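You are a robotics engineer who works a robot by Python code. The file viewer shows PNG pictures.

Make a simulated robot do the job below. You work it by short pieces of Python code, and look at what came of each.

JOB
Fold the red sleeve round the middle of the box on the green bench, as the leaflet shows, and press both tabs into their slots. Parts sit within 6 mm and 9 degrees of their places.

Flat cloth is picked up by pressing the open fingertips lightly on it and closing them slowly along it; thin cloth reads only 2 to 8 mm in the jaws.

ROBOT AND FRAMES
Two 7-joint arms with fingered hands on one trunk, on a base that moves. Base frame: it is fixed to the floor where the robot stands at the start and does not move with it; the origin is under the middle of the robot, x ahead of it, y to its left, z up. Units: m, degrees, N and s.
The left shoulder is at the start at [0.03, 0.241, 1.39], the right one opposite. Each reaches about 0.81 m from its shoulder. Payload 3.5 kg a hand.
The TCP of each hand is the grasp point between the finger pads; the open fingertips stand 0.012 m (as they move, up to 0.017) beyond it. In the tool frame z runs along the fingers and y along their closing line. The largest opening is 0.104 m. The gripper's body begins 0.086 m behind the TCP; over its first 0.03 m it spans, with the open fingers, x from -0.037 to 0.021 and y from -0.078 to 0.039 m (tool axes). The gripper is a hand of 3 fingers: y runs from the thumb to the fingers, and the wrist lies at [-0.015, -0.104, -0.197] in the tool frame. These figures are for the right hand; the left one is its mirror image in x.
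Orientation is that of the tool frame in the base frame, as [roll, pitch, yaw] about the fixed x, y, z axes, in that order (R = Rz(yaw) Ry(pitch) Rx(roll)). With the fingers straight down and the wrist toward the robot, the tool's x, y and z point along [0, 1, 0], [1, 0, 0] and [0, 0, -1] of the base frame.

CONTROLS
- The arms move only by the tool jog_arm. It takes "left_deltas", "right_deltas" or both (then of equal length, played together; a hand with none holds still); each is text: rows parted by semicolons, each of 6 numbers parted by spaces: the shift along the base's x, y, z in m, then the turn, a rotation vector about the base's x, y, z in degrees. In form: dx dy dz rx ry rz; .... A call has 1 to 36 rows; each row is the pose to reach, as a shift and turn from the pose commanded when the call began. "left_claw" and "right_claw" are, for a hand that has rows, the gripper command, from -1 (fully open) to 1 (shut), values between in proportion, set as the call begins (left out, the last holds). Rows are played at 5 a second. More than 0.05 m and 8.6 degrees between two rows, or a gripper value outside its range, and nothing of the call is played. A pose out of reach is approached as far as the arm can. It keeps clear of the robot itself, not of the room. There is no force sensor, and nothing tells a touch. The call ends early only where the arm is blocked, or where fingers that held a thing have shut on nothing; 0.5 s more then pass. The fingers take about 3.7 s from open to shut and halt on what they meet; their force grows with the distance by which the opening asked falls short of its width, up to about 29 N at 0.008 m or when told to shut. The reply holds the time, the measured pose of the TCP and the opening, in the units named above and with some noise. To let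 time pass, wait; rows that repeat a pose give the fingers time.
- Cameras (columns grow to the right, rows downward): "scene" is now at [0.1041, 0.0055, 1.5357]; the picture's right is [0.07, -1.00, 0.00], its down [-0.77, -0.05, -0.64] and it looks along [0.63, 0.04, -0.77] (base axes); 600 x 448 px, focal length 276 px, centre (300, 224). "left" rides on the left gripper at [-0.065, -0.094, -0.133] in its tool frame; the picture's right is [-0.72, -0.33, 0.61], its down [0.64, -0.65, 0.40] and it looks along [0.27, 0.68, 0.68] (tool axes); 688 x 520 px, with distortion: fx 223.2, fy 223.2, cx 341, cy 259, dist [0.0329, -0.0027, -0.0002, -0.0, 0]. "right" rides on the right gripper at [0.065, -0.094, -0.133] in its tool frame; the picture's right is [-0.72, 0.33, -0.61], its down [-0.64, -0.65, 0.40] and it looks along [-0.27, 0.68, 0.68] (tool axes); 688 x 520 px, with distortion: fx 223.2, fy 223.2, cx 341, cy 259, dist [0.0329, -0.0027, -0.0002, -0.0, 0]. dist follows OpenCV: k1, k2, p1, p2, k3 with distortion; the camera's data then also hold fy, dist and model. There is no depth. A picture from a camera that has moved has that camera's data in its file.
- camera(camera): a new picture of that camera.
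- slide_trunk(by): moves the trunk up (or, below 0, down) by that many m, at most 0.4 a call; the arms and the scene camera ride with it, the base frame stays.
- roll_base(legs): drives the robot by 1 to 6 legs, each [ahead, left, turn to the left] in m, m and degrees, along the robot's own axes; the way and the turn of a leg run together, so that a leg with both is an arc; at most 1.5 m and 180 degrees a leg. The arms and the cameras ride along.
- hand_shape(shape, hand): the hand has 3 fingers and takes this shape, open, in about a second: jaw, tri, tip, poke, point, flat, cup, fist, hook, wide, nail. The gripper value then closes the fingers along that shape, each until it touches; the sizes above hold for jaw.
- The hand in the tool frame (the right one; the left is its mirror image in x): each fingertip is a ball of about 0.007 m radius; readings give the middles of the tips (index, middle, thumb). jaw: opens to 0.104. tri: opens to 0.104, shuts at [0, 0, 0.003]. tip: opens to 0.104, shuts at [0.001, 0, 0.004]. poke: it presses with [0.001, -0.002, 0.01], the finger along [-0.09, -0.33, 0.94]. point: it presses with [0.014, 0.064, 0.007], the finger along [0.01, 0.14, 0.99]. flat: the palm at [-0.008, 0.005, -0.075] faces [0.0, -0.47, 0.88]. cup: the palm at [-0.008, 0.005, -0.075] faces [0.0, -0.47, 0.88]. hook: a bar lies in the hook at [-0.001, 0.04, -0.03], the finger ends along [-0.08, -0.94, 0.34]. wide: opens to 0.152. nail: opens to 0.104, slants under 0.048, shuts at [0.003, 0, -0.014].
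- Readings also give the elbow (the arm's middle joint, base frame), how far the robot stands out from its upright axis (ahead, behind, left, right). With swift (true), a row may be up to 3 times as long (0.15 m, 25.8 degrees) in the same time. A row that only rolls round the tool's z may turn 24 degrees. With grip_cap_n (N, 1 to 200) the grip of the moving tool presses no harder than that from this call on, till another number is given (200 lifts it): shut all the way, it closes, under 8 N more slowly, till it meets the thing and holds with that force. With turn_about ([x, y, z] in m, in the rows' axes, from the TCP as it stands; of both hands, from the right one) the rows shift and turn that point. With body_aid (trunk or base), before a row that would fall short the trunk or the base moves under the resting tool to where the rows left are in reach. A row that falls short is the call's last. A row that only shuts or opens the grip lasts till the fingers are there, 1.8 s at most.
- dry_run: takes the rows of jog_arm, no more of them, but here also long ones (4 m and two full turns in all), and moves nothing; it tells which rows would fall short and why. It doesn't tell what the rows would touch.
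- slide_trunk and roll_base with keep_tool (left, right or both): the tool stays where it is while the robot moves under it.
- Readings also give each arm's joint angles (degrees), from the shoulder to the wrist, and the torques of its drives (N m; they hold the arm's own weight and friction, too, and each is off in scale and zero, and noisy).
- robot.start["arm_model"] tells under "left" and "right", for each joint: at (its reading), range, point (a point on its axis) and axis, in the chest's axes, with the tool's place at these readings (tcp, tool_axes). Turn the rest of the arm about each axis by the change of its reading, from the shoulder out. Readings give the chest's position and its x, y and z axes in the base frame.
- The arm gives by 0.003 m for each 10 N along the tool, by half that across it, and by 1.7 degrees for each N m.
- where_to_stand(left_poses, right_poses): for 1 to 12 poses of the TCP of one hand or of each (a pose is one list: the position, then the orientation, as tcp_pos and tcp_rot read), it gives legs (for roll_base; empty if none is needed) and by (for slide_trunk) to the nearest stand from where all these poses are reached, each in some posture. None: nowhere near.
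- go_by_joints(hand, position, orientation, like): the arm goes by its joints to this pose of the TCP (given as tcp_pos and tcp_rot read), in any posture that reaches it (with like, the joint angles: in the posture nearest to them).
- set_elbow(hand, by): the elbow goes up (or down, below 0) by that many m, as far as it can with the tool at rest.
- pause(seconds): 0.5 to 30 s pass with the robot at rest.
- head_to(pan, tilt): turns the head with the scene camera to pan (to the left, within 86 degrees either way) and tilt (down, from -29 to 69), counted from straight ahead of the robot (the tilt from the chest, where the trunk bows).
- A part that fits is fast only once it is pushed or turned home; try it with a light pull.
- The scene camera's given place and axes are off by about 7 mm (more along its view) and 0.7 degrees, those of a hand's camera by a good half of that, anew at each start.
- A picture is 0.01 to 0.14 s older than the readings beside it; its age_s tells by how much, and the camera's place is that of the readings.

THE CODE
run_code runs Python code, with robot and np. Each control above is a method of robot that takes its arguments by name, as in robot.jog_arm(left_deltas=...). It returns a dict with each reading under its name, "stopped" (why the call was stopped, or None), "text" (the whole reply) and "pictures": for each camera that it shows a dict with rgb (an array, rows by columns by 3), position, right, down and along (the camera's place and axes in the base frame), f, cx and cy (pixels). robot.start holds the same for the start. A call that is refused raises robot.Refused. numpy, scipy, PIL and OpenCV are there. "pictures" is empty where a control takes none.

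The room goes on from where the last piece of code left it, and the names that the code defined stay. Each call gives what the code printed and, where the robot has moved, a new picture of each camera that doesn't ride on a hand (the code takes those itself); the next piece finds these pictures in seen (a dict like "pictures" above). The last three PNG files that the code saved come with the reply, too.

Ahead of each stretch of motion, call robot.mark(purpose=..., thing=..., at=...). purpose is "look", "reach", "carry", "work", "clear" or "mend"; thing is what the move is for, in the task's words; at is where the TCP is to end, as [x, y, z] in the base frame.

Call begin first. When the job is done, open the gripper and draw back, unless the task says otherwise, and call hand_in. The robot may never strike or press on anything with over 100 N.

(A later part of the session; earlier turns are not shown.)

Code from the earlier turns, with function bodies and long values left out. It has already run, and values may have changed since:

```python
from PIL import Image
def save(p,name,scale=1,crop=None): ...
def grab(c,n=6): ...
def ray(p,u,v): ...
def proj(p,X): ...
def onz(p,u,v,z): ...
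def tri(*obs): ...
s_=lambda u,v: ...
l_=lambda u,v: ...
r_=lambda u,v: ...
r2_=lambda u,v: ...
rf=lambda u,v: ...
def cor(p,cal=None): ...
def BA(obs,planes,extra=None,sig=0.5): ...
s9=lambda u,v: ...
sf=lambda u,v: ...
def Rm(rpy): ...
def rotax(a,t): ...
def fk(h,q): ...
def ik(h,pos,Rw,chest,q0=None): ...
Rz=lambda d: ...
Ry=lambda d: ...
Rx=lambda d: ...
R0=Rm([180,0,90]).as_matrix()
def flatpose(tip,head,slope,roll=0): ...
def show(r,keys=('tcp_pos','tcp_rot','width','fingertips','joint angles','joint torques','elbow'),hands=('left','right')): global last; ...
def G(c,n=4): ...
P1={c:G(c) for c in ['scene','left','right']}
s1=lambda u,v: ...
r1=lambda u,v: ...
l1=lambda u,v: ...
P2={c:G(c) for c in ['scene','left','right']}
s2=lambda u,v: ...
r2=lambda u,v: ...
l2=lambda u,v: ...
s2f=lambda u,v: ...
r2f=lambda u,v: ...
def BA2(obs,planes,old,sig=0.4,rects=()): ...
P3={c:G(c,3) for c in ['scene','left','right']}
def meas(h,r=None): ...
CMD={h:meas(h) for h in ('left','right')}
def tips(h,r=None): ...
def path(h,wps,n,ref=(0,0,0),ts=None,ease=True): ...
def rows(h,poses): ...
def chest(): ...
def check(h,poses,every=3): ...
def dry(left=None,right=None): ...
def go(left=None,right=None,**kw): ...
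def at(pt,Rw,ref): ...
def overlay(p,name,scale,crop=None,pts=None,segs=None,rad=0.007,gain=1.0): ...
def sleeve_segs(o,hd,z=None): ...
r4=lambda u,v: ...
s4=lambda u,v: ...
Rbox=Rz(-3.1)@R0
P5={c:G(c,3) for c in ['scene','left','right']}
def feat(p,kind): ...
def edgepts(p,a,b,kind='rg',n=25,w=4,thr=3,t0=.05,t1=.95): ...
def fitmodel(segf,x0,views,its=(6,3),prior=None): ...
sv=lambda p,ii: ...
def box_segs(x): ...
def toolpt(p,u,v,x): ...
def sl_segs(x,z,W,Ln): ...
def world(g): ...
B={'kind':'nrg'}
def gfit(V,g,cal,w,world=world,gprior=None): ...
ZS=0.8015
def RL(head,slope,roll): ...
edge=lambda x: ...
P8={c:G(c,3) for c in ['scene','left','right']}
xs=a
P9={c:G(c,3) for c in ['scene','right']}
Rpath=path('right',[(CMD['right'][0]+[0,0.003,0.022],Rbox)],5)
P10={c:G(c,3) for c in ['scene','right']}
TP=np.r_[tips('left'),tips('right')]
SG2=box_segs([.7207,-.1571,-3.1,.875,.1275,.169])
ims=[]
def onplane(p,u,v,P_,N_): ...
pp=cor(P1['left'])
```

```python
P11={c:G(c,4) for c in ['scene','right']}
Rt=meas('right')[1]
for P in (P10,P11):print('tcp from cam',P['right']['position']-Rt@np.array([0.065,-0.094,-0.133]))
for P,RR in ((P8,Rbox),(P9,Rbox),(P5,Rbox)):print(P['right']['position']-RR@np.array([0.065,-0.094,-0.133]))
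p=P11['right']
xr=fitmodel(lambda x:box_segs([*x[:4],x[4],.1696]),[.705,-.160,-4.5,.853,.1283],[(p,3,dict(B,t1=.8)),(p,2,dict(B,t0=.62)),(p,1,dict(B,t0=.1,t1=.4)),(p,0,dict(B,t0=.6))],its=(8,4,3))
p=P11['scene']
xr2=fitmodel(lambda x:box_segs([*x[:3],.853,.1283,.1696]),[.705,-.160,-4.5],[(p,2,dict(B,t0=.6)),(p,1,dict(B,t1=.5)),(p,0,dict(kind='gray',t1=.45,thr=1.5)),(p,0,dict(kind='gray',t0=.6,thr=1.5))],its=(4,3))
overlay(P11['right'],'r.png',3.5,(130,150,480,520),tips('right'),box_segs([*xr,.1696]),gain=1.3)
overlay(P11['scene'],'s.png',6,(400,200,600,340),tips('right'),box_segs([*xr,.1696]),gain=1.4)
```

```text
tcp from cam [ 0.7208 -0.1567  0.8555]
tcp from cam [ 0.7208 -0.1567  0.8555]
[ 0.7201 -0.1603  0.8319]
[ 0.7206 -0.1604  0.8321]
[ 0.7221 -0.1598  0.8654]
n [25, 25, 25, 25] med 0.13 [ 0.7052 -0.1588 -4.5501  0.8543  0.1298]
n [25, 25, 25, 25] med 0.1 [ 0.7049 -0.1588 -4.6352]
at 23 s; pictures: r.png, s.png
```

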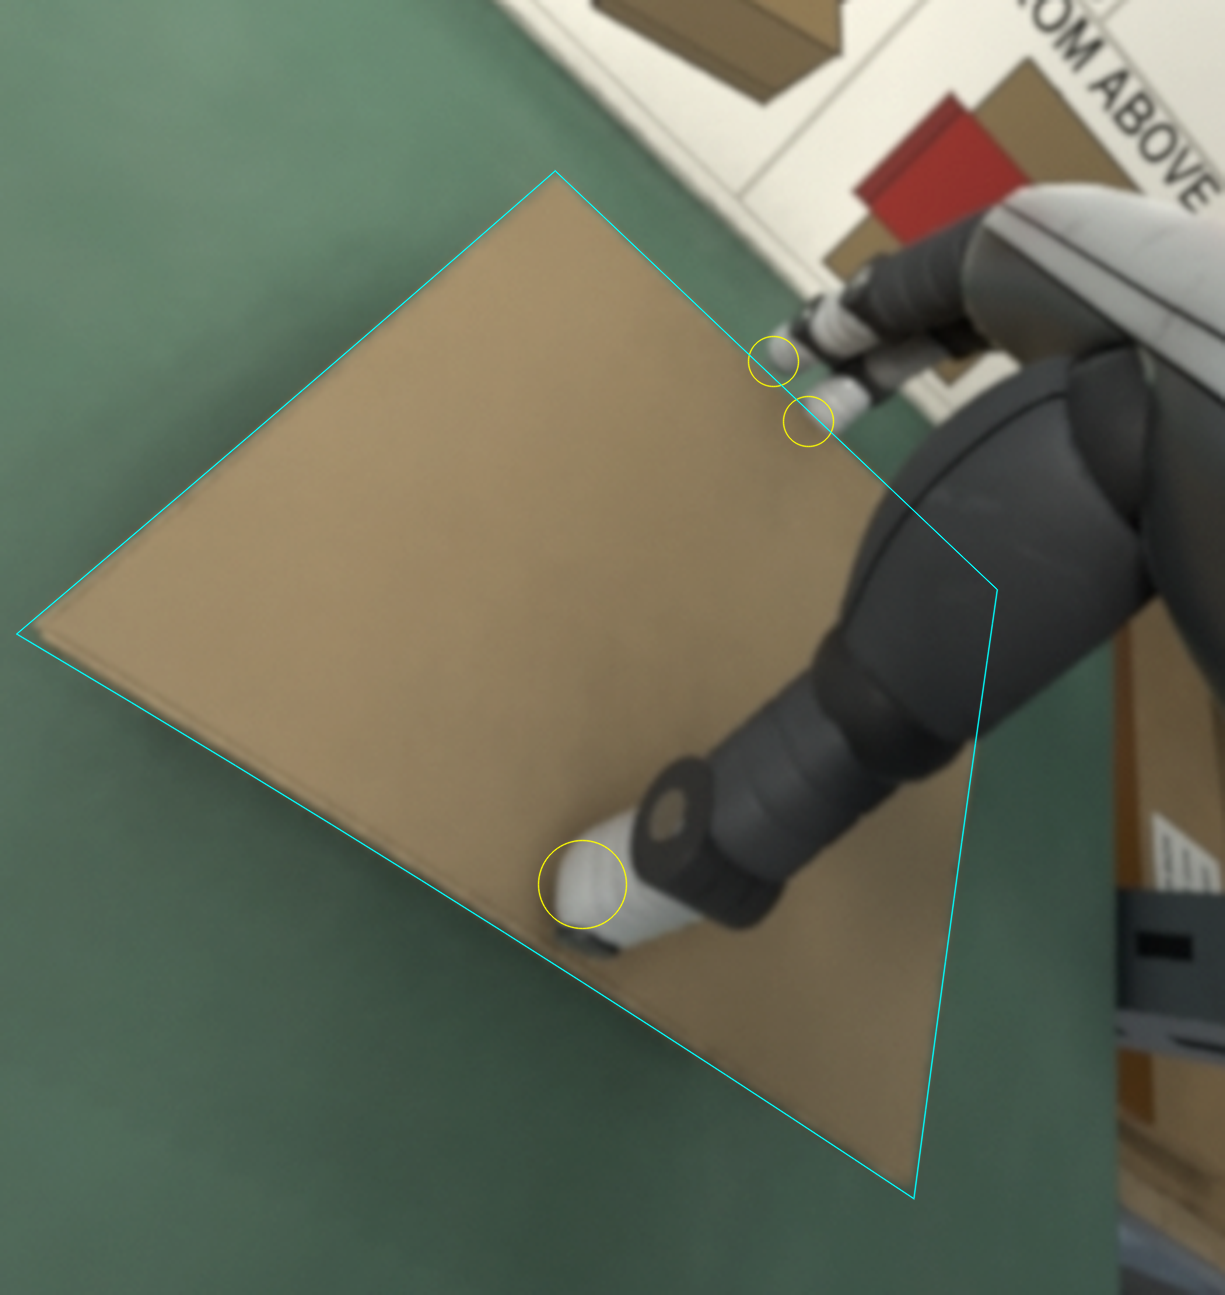

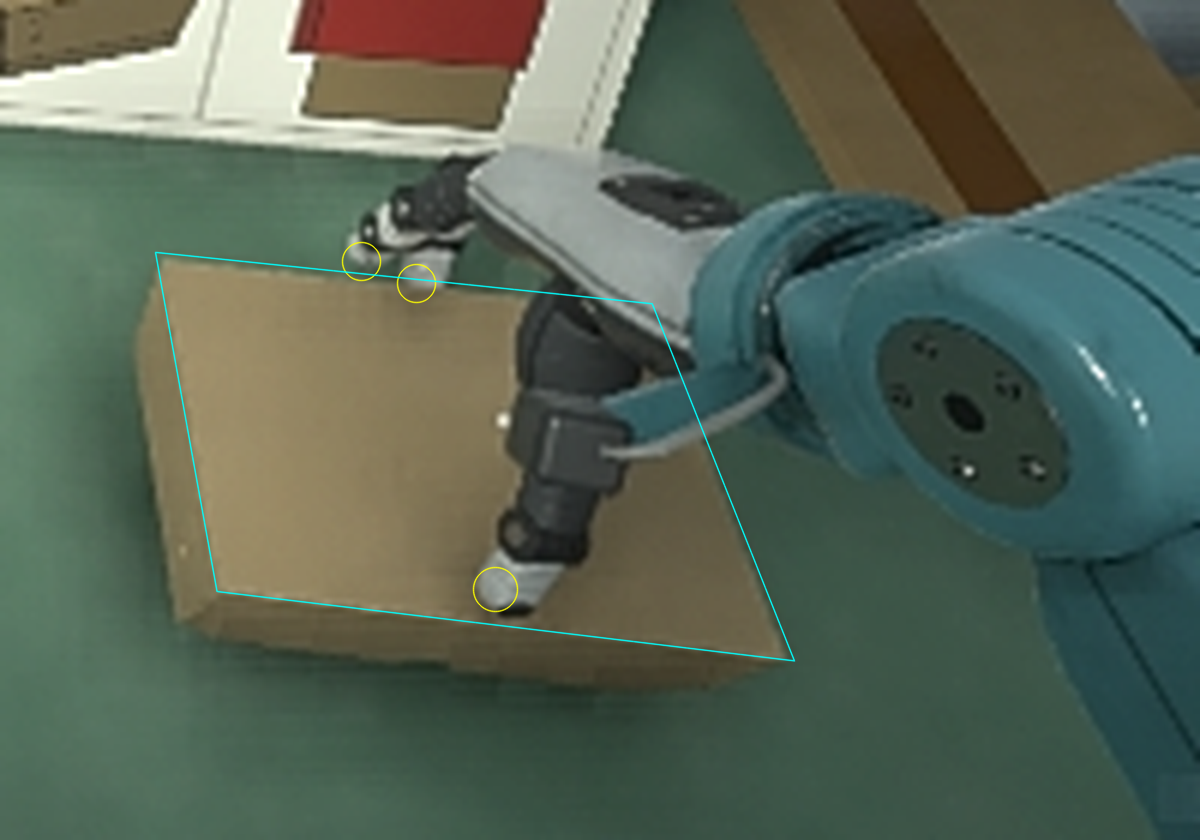

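```python
CMD['right']=(np.array([0.721,-0.157,0.8551]),meas('right')[1])
Rbox=Rz(-4.6)@Ry(3.5)@R0
tgt=np.array([0.6950,-0.1575,0.8358])
robot.mark(purpose='mend',thing='box',at=tgt.tolist())
r=go(right=[CMD['right']],right_claw=-1)
if r['right_width']>0.146:
    r=go(right=path('right',[(tgt+[.002,0,.008],Rbox),(tgt,Rbox)],5))
P12={c:G(c,3) for c in ['scene','right']}
SG2=box_segs([.705,-.1588,-4.6,.853,.1283,.1696])
overlay(P12['right'],'r.png',3.5,(130,150,480,520),tips('right'),SG2,gain=1.3)
overlay(P12['scene'],'s.png',6,(400,200,600,340),tips('right'),SG2,gain=1.4)
```

```text
t 23.8 stopped None
  right tcp_pos [0.7214, -0.1574, 0.8547]
  right tcp_rot [-179.9, 0.0, 86.9]
  right width 0.1522
  right fingertips [[0.0068, 0.0811, -0.0142], [-0.0109, 0.0838, -0.0135], [0.0003, -0.0843, -0.0158]]
  right joint angles [7.6, 37.7, -4.7, 121.3, 25.5, -78.5, 24.8]
  right joint torques [4.4, 5.47, 3.68, 3.65, -0.17, 0.58, -0.18]
  right elbow [0.3649, -0.2523, 0.9718]
 base [0.2744, 0.1679, -0.3] chest [0.3167, 0.1698, 1.2107] [0.9923, -0.0068, -0.1235]
  right err mm [ 0.4 -0.4 -0.4] deg [0. 0. 0.] tips [[0.8028, -0.155, 0.8688], [0.8045, -0.1728, 0.8681], [0.6373, -0.1525, 0.8706]]
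t 25.4 stopped None
  right tcp_pos [0.6966, -0.1569, 0.8364]
  right tcp_rot [-176.7, -0.4, 85.4]
  right width 0.1521
  right fingertips [[0.0068, 0.0811, -0.0142], [-0.0109, 0.0838, -0.0135], [0.0002, -0.0835, -0.0141]]
  right joint angles [3.1, 37.6, -3.9, 122.7, 24.8, -79.2, 26.5]
  right joint torques [4.43, 6.28, 4.11, 3.07, -0.04, 0.43, -0.21]
  right elbow [0.3444, -0.2546, 0.9673]
 base [0.2744, 0.1679, -0.3] chest [0.3167, 0.1698, 1.2107] [0.9923, -0.0068, -0.1235]
  right err mm [1.6 0.6 0.6] deg [ 0.38 -0.23 -0.  ] tips [[0.7787, -0.1567, 0.846], [0.7799, -0.1746, 0.845], [0.6143, -0.1502, 0.8553]]
at 25 s; pictures: scene, r.png, s.png
```

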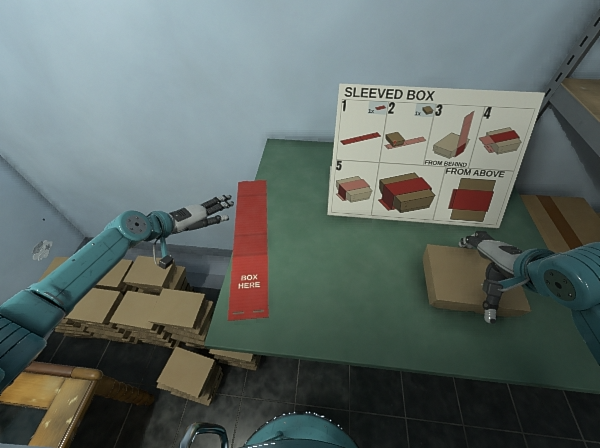

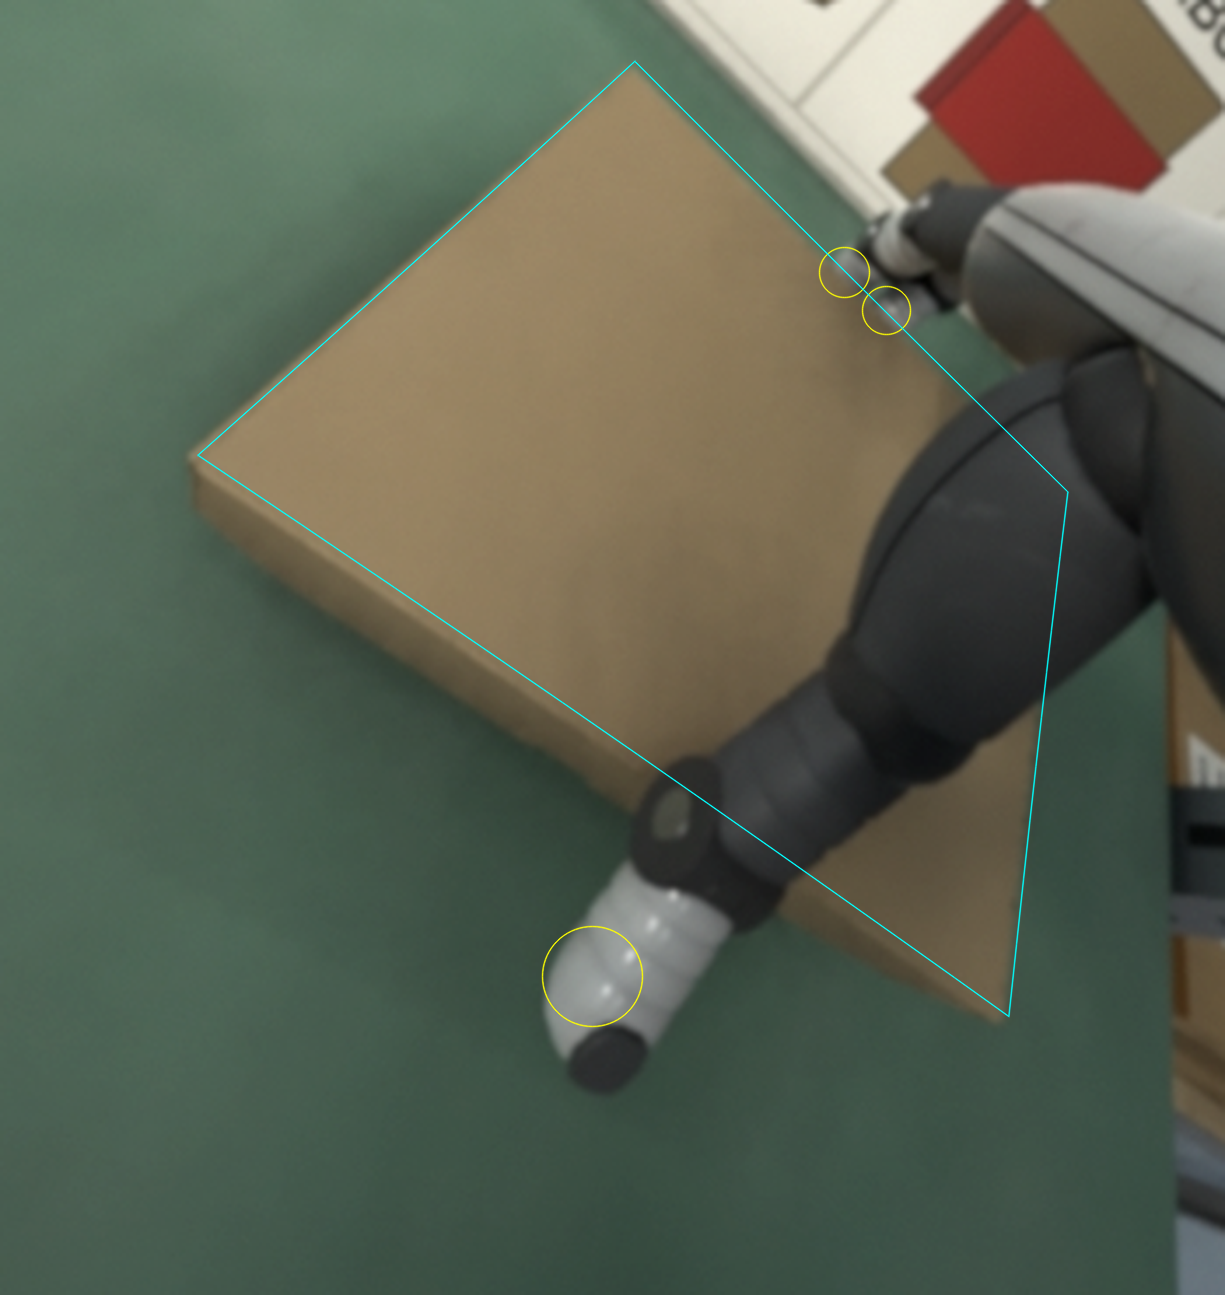

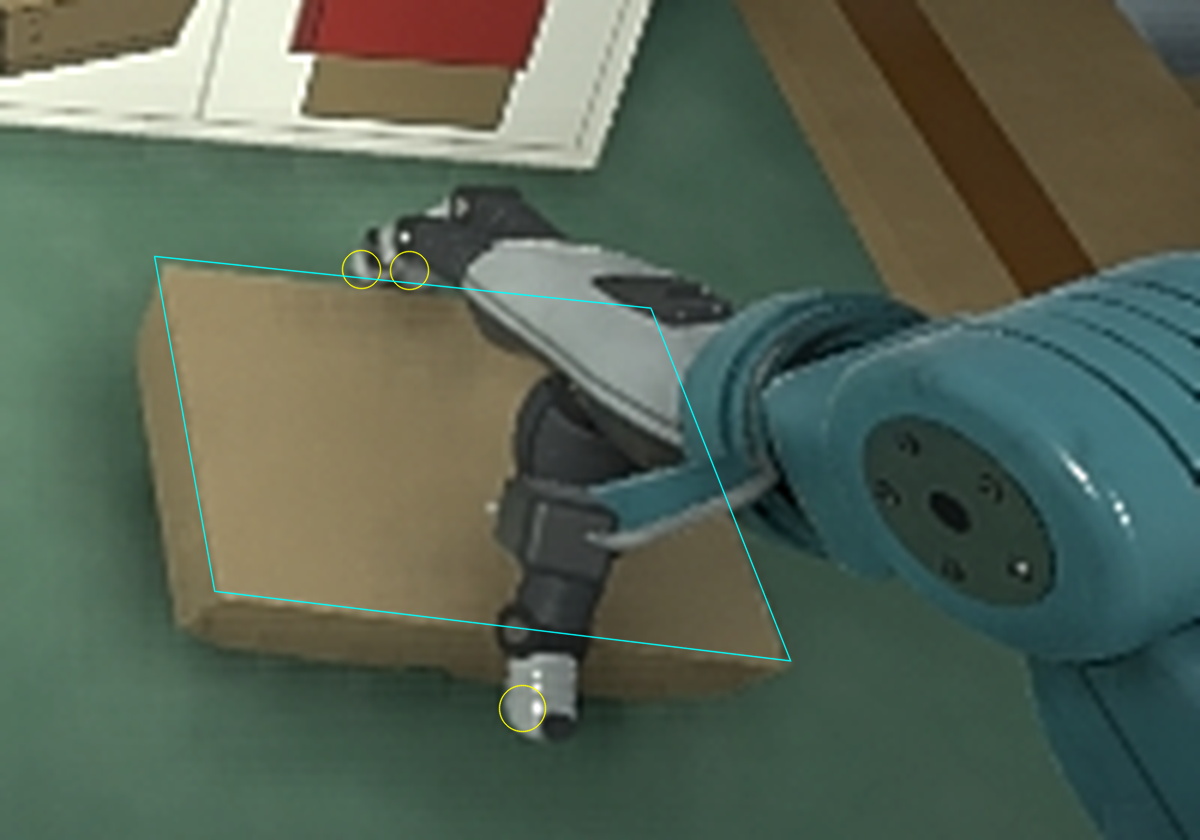

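```python
r=go(right=[CMD['right']],right_claw=1,grip_cap_n=20)
P13={c:G(c,3) for c in ['scene','right']}
overlay(P13['right'],'r.png',3.5,(130,150,480,520),tips('right'),SG2,gain=1.3)
overlay(P13['scene'],'s.png',6,(400,200,600,340),tips('right'),SG2,gain=1.4)
```

```text
t 27.7 stopped None
  right tcp_pos [0.6954, -0.1567, 0.8373]
  right tcp_rot [-176.8, -0.4, 85.4]
  right width 0.1228
  right fingertips [[0.006, 0.0667, -0.0043], [-0.0104, 0.064, 0.0021], [0.0006, -0.0698, -0.0041]]
  right joint angles [3.2, 37.7, -3.8, 122.7, 24.9, -79.2, 26.5]
  right joint torques [3.24, 6.08, 3.46, 2.88, 0.03, 0.38, -0.17]
  right elbow [0.3444, -0.2546, 0.9673]
 base [0.2744, 0.1679, -0.3] chest [0.3164, 0.1699, 1.2108] [0.9924, -0.0068, -0.1233]
  right err mm [0.4 0.8 1.5] deg [ 0.37 -0.33 -0.  ] tips [[0.7625, -0.1561, 0.8379], [0.7581, -0.1721, 0.8316], [0.6262, -0.1506, 0.8453]]
at 28 s; pictures: scene, r.png, s.png
```

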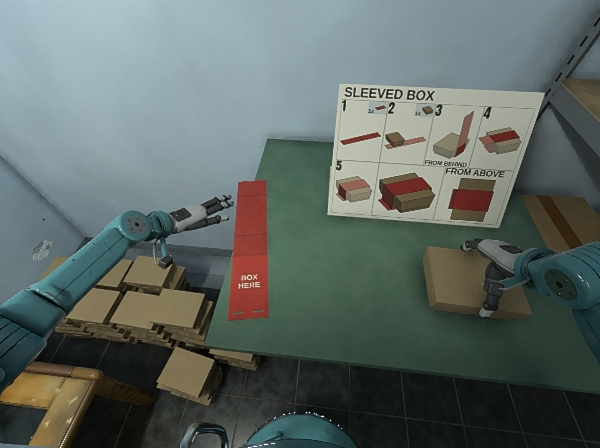

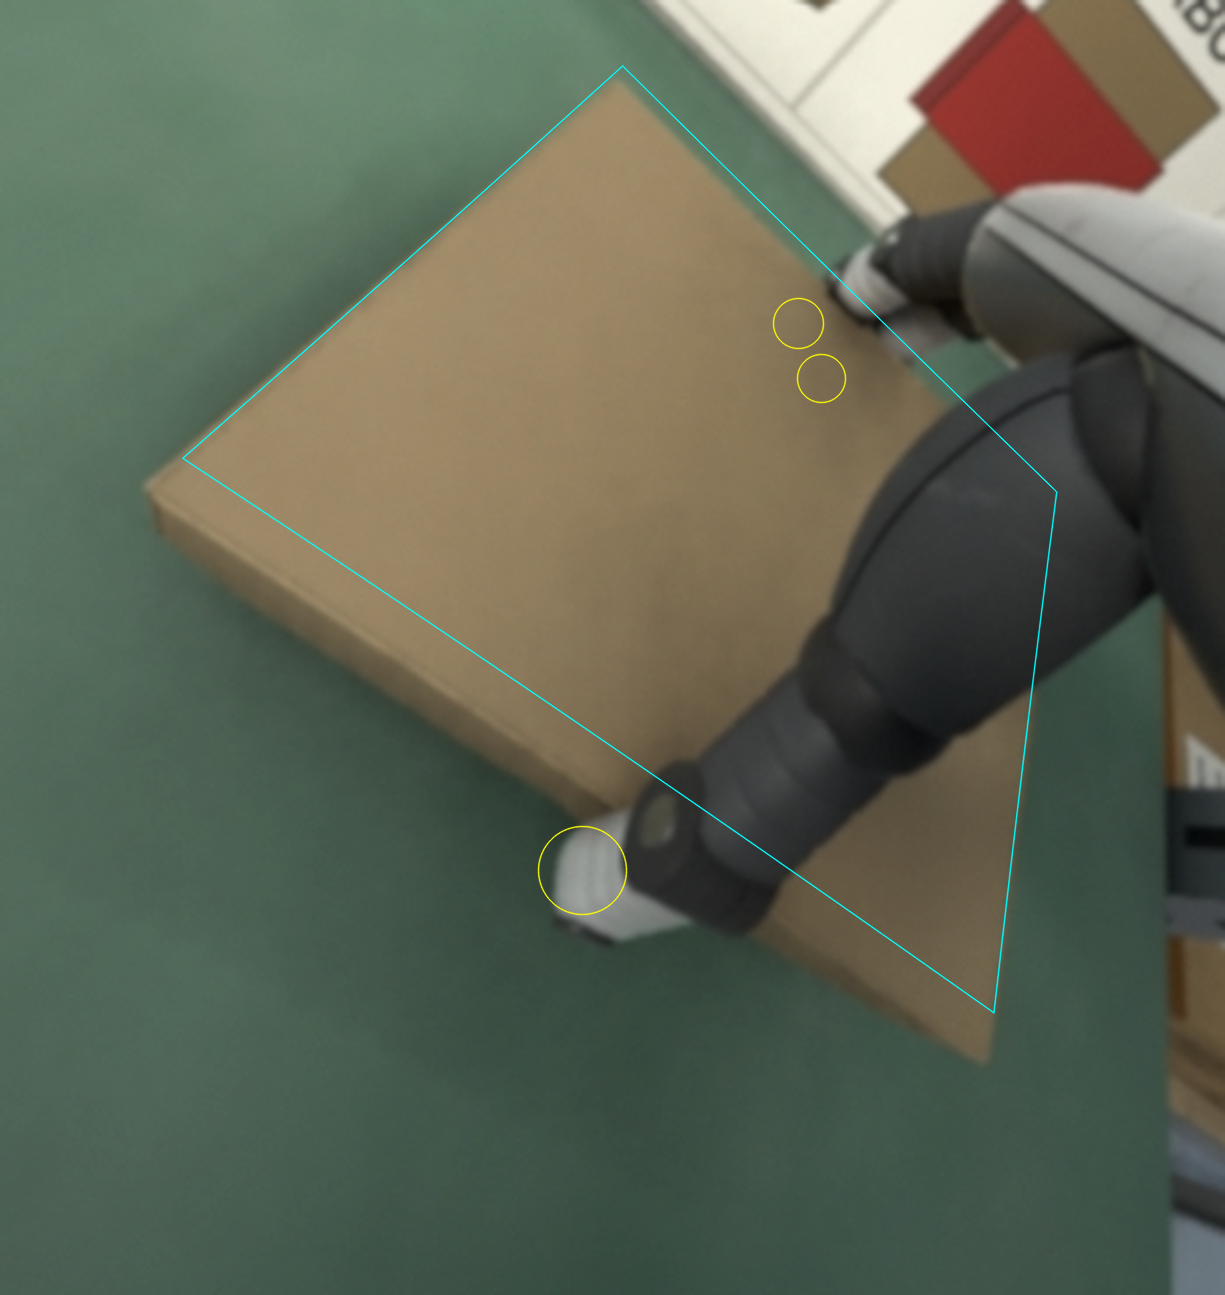

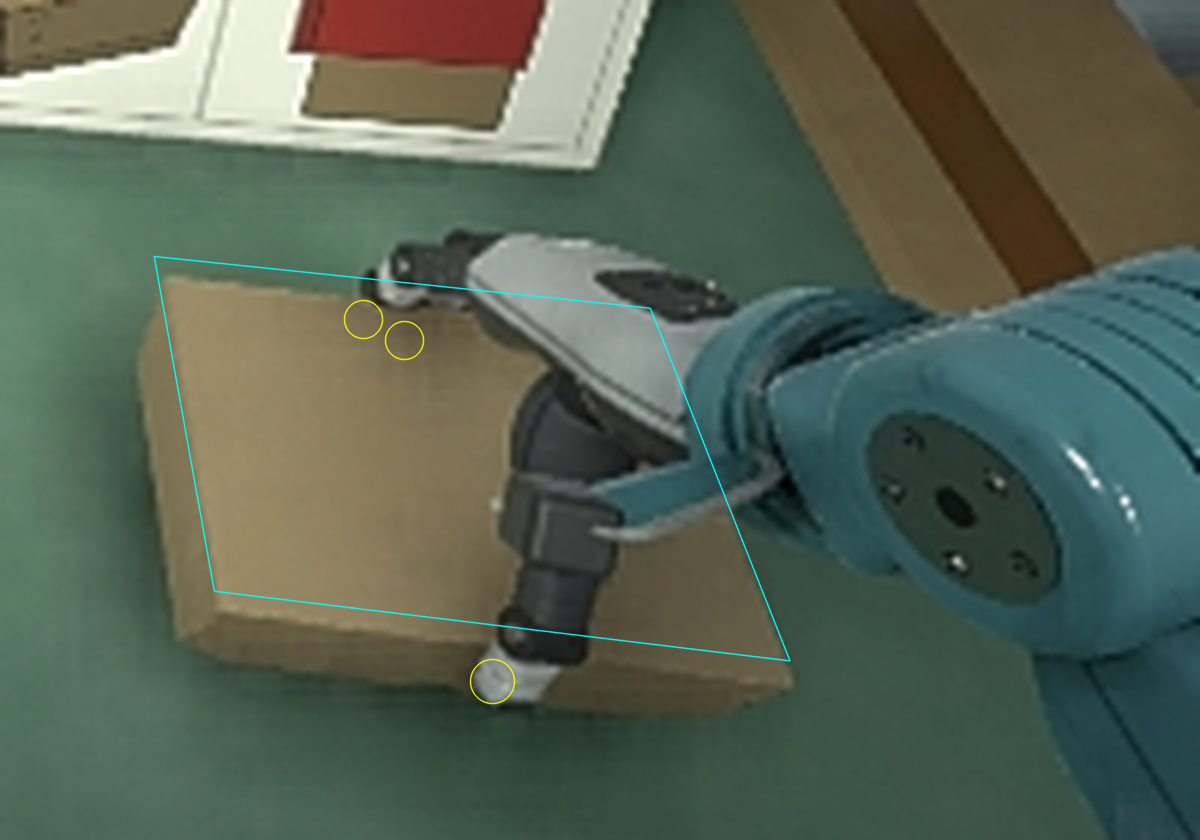

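```python
Rpath=path('right',[(CMD['right'][0]+[0,0.002,0.018],Rbox)],6)
robot.mark(purpose='carry',thing='box',at=[0.688,0.299,0.838])
r=go(right=Rpath)
P14={c:G(c,3) for c in ['scene','right']}
SG2=box_segs([.699,-.1568,-4.6,.871,.1283,.1696])
overlay(P14['right'],'r.png',3.5,(130,150,480,520),tips('right'),SG2,gain=1.3)
overlay(P14['scene'],'s.png',6,(400,200,600,340),tips('right'),SG2,gain=1.4)
```

```text
t 29.4 stopped None
  right tcp_pos [0.6947, -0.1542, 0.8547]
  right tcp_rot [-176.7, -0.4, 85.4]
  right width 0.1216
  right fingertips [[0.006, 0.0667, -0.0043], [-0.0104, 0.064, 0.0021], [0.0006, -0.0698, -0.0041]]
  right joint angles [4.5, 38.3, -3.3, 125.1, 26.0, -82.7, 27.4]
  right joint torques [4.61, 5.42, 3.78, 3.01, -0.17, 0.39, -0.11]
  right elbow [0.352, -0.2597, 0.9697]
 base [0.2744, 0.1679, -0.3] chest [0.3167, 0.1698, 1.2107] [0.9923, -0.0068, -0.1235]
  right err mm [-0.3  1.3  0.9] deg [ 0.38 -0.23 -0.  ] tips [[0.7618, -0.1536, 0.8552], [0.7574, -0.1696, 0.8488], [0.6255, -0.1481, 0.8628]]
at 29 s; pictures: scene, r.png, s.png
```

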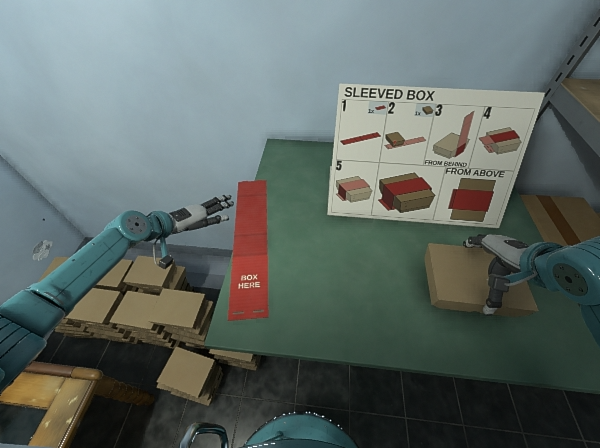

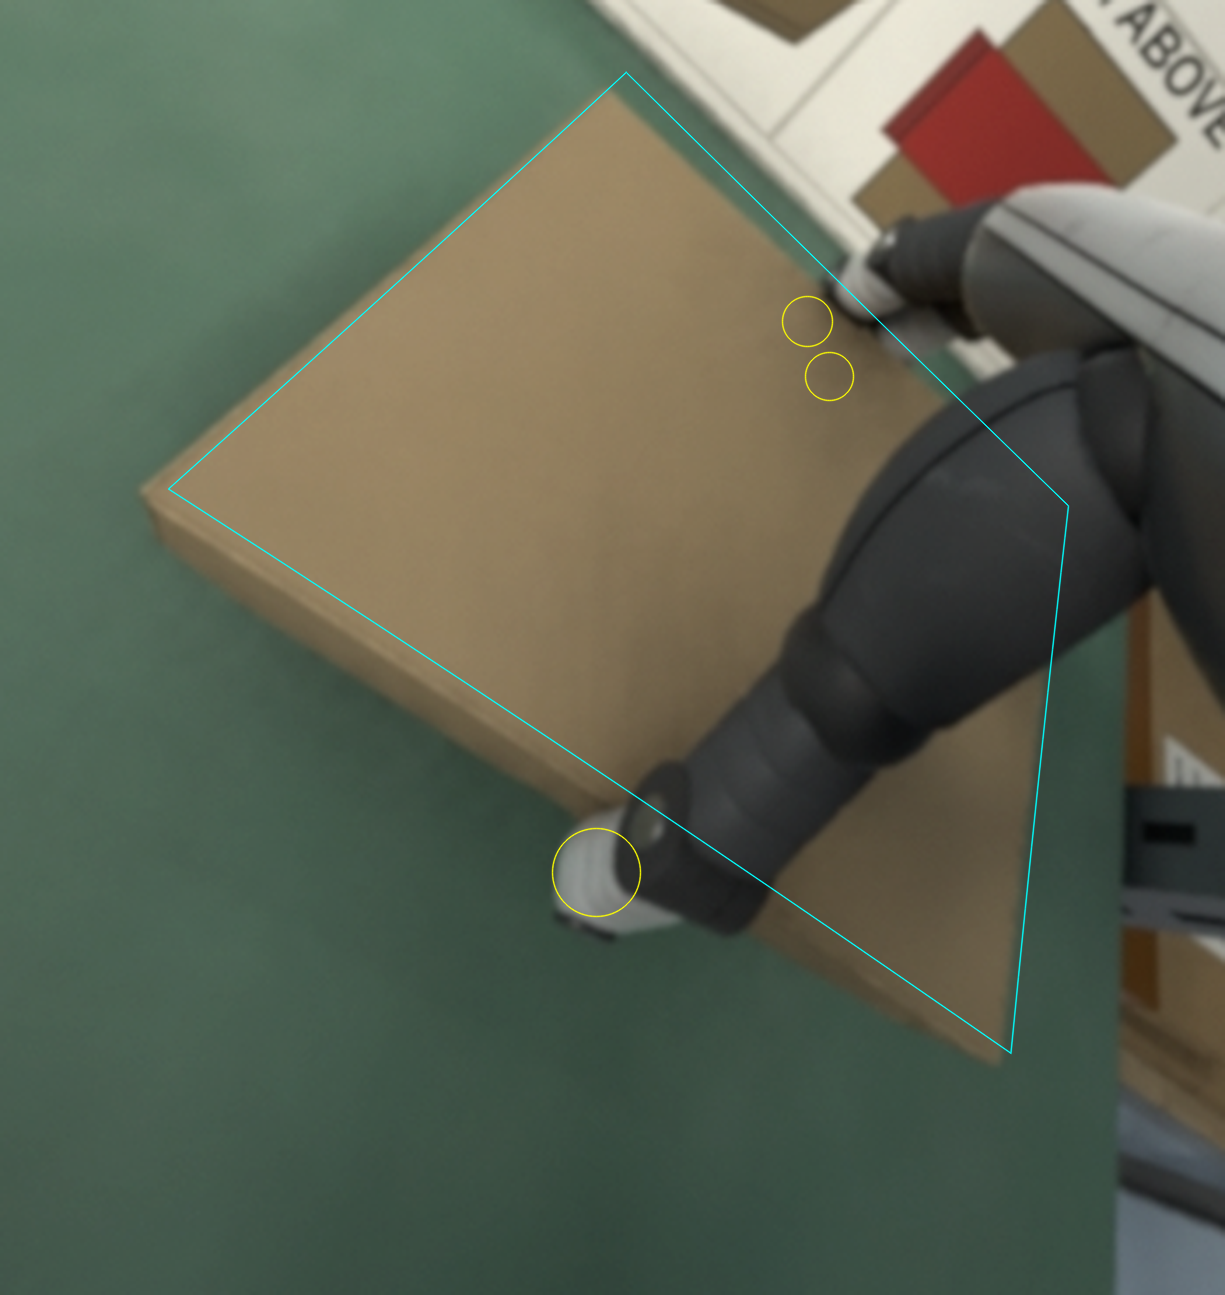

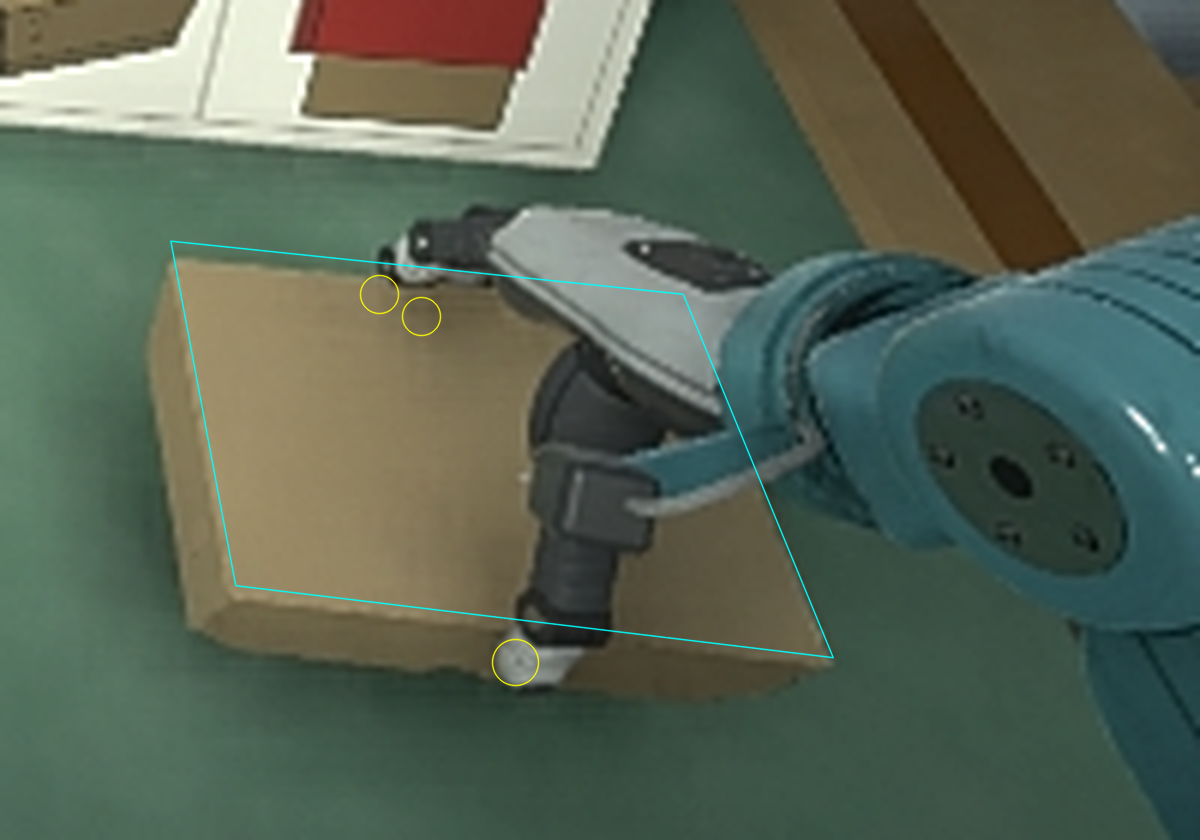

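```python
Rpl=Rz(7.3)@Ry(3.5)@R0
Rpath=path('right',[([0.692,0.07,0.862],Rz(1.5)@Ry(3.5)@R0),([0.690,0.2992,0.848],Rpl)],17)
check('right',Rpath,4);t=dry(right=Rpath)
if t.startswith('every row'):
    r=go(right=Rpath)
P15={c:G(c,3) for c in ['scene','right','left']}
SG2=box_segs([.690,.2992,7.9,.865,.1283,.1696])+sleeve_segs(xs[:2],xs[2],ZS)
overlay(P15['right'],'r.png',2,None,None,SG2,gain=1.3)
overlay(P15['scene'],'s.png',7,(180,170,340,350),None,SG2,gain=1.3)
overlay(P15['left'],'l.png',2,None,None,SG2,gain=1.3)
```

```text
right max step 0.0334 0.9
   0 [  6.  37.  -6. 126.  24. -85.  28.] 0.0 elbow [ 0.358 -0.25   0.965] wrist [ 0.602 -0.148  1.058]
   4 [ 14.  27. -21. 129.  12. -94.  33.] 0.0 elbow [ 0.395 -0.197  0.939] wrist [ 0.601 -0.054  1.064]
   8 [  22.   10.  -39.  122.   -3. -101.   38.] 0.0 elbow [ 0.436 -0.107  0.925] wrist [0.6   0.07  1.065]
   12 [ 28.  -6. -51. 104. -12. -99.  43.] 0.0 elbow [ 0.459 -0.018  0.937] wrist [0.6   0.191 1.059]
   16 [ 32. -18. -55.  87. -15. -93.  47.] 0.0 elbow [0.468 0.043 0.961] wrist [0.6   0.273 1.051]
every row is in reach
right fingertips at the last pose, as now bent (base frame): [[0.756, 0.315, 0.848], [0.755, 0.297, 0.842], [0.621, 0.292, 0.857]]
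t 33.3 stopped None
  right tcp_pos [0.6887, 0.302, 0.8496]
  right tcp_rot [-176.6, -0.4, 97.4]
  right width 0.1194
  right fingertips [[0.0055, 0.0655, -0.0031], [-0.0111, 0.0632, 0.0032], [0.0006, -0.0698, -0.0041]]
  right joint angles [48.5, -10.1, -72.3, 86.7, 6.0, -94.3, 67.2]
  right joint torques [7.52, -5.93, 3.8, 3.78, -0.46, 0.33, -0.16]
  right elbow [0.5349, 0.009, 0.9967]
 base [0.2744, 0.1679, -0.3] chest [0.3166, 0.1698, 1.211] [0.9923, -0.0068, -0.1233]
  right err mm [-1.3  2.8  1.6] deg [ 0.41 -0.05  0.1 ] tips [[0.753, 0.3159, 0.8488], [0.7525, 0.2991, 0.8426], [0.6198, 0.2936, 0.8578]]
at 33 s; pictures: scene, r.png, s.png, l.png
```

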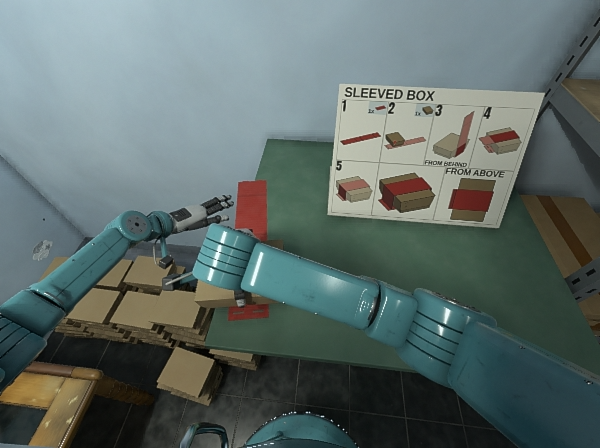

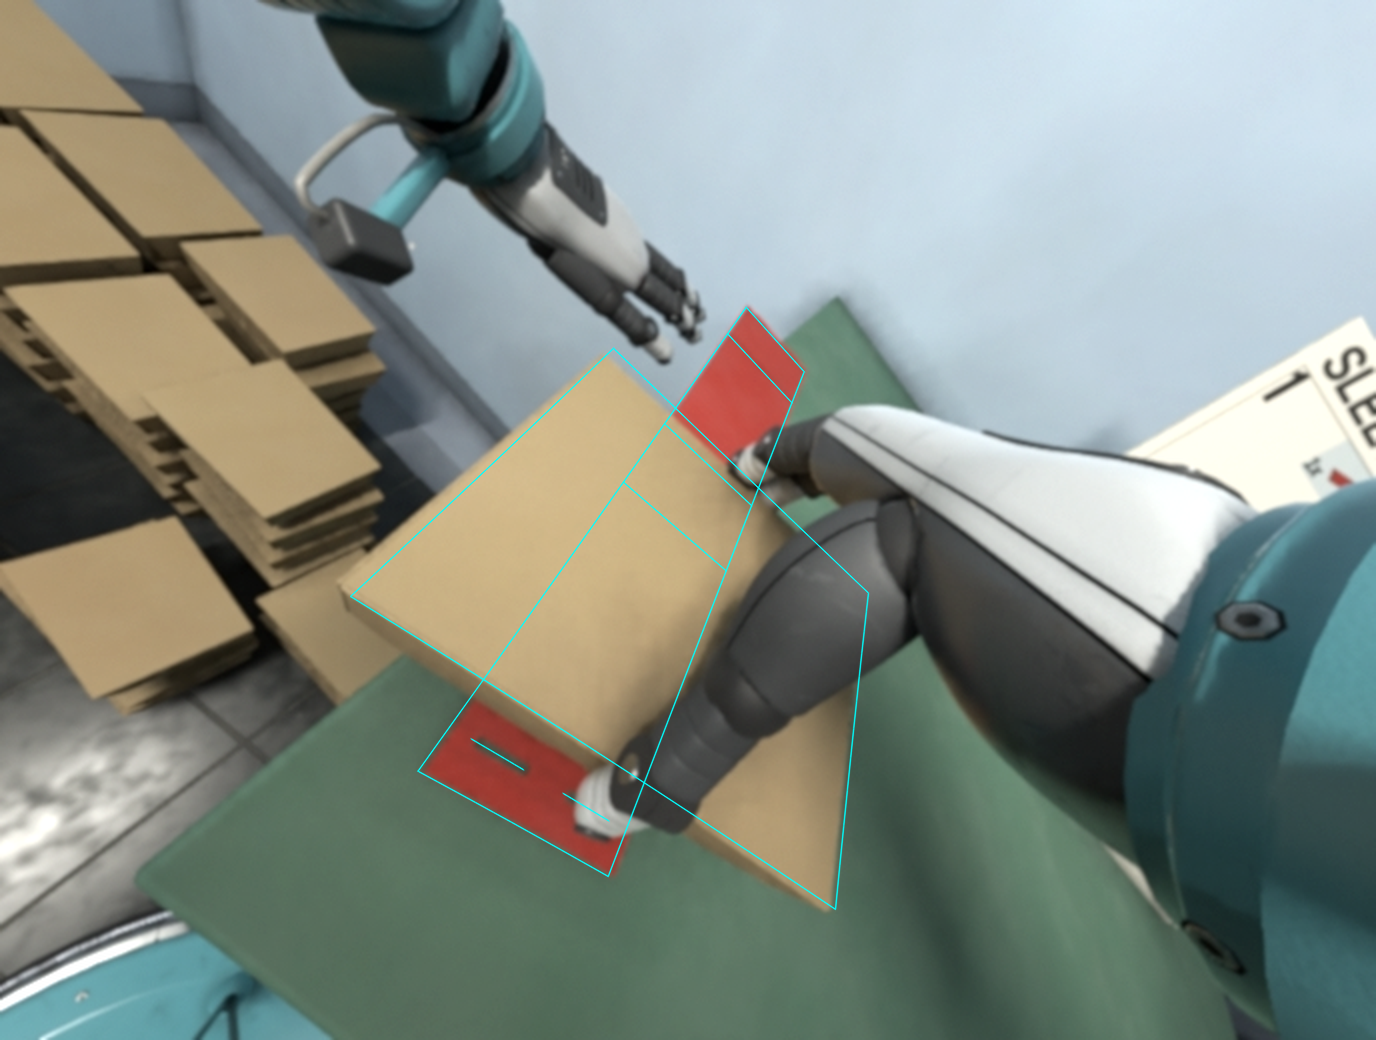

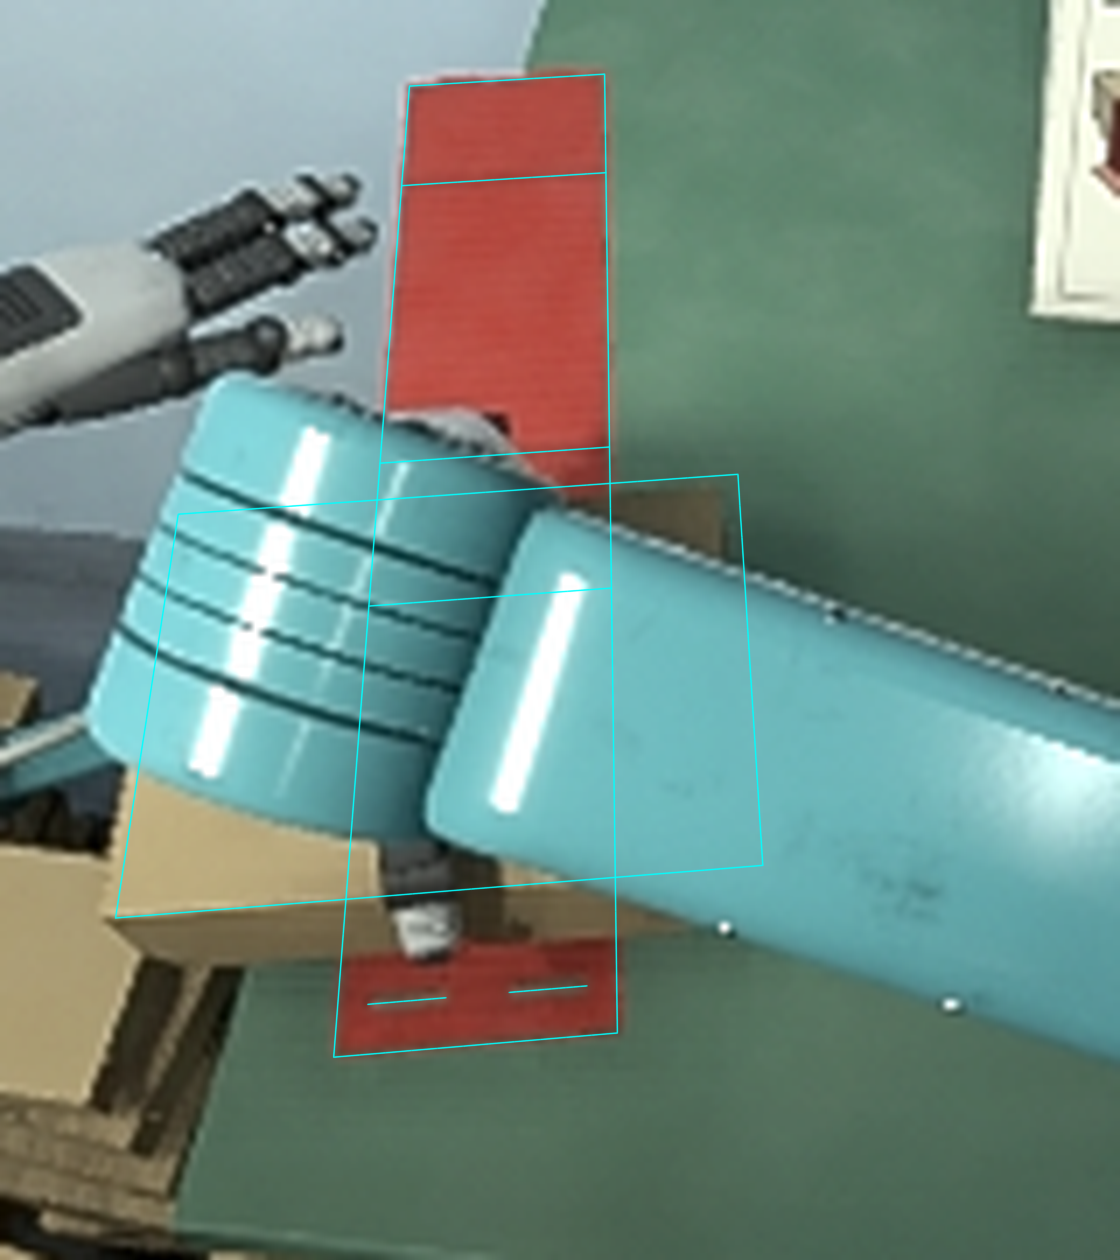

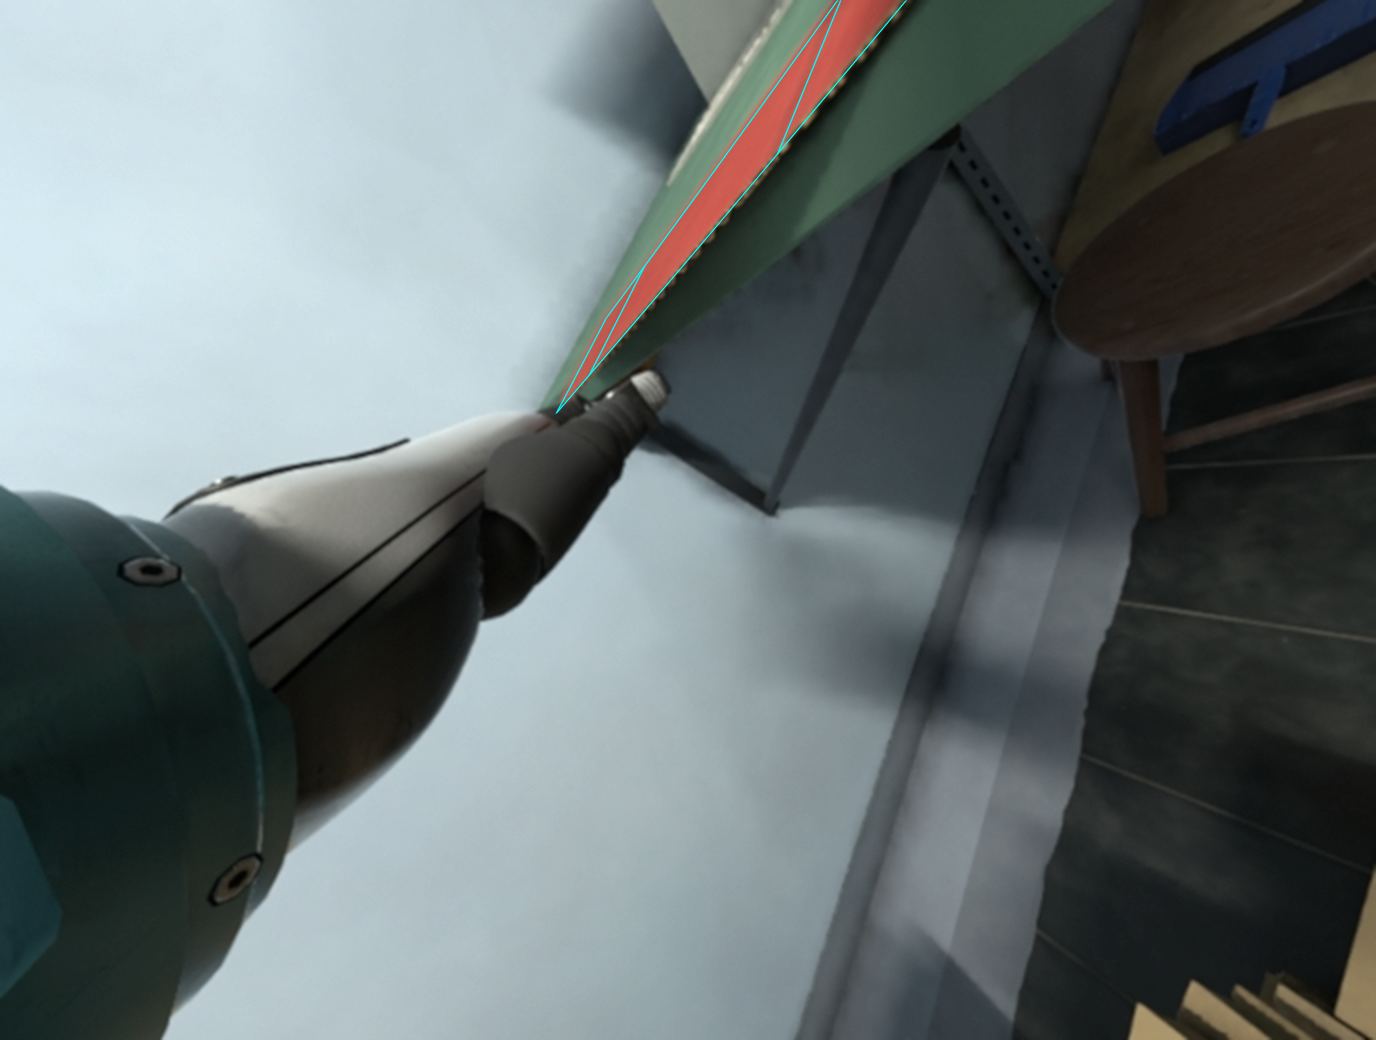

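```python
def box6(x,W=.1283,Ln=.1696):
    Rw=Rz(x[2])@Rx(x[4])@Ry(x[5]);c=np.array([x[0],x[1],x[3]]);a=Rw[:,0]*W/2;b=Rw[:,1]*Ln/2
    k=[c-a+b,c-a-b,c+a-b,c+a+b];return [(k[i],k[(i+1)%4]) for i in range(4)]
_feat=feat
def feat(p,kind):
    a=p['rgb'].astype(float)
    if kind=='gb': return a[...,1]-a[...,2]
    if kind=='g': return a[...,1]
    if kind=='rb': return a[...,0]-a[...,2]
    return _feat(p,kind)
def rel(xb_,xs_):
    d=Rz(-xs_[2])@np.array([xb_[0]-xs_[0],xb_[1]-xs_[1],0]);print('box in sleeve frame: s %.4f w %.4f yaw %.2f'%(d[0],d[1],xb_[2]-xs_[2]))
p=P15['right']
xsr=fitmodel(lambda x:sl_segs(x,x[3],.081,.4016),[*xs,ZS],[(p,0,B),(p,1,B),(p,2,dict(B,t0=.6)),(p,2,dict(B,t0=.005,t1=.05)),(p,3,dict(B,t0=.85))],its=(5,3),prior=lambda x:[(x[3]-ZS)*500])
GR=dict(kind='gray',thr=1.5)
xbr=fitmodel(box6,[.687,.303,7.9,.866,0,0],[(p,3,dict(kind='rb',t1=.5)),(p,2,dict(kind='gb',t0=.62)),(p,1,dict(B,t0=.05,t1=.5)),(p,0,dict(GR,t1=.4)),(p,0,dict(GR,t0=.75,t1=.9))],its=(6,3,3),prior=lambda x:[x[4]*.7,x[5]*.7])
rel(xbr,xsr)
p=P15['scene']
xss=fitmodel(lambda x:sl_segs(x,ZS,.081,.4016),xs,[(p,0,B),(p,1,B),(p,2,dict(B,t0=.62)),(p,2,dict(B,t0=.005,t1=.05)),(p,3,dict(B,t0=.55)),(p,3,dict(B,t0=.005,t1=.05))],its=(4,3))
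xbs=fitmodel(lambda x:box6([*x,.866,0,0]),[.687,.303,7.9],[(p,3,dict(kind='rb',t0=.7,t1=.82)),(p,2,dict(B,t1=.2,thr=1)),(p,1,dict(B,t0=.85,t1=.95,thr=1)),(p,0,dict(GR,t1=.4))],its=(3,3))
rel(xbs,xss)
overlay(P15['right'],'r.png',4.5,(150,140,450,470),None,box6(xbr)+sleeve_segs(xsr[:2],xsr[2],xsr[3]),gain=1.2)
```

```text
n [25, 25, 25, 25, 25] med 0.19 [0.609  0.2865 7.9873 0.8022]
n [25, 9, 25, 2, 25] med 0.09 [ 0.6887  0.3025  6.6014  0.8636 -2.1182  0.9046]
box in sleeve frame: s 0.0812 w 0.0048 yaw -1.39
n [25, 25, 25, 25, 25, 25] med 0.1 [0.6088 0.2873 7.9632]
n [25, 23, 25, 25] med 0.46 [0.6877 0.3034 7.5275]
box in sleeve frame: s 0.0803 w 0.0051 yaw -0.44
at 33 s; pictures: r.png
```

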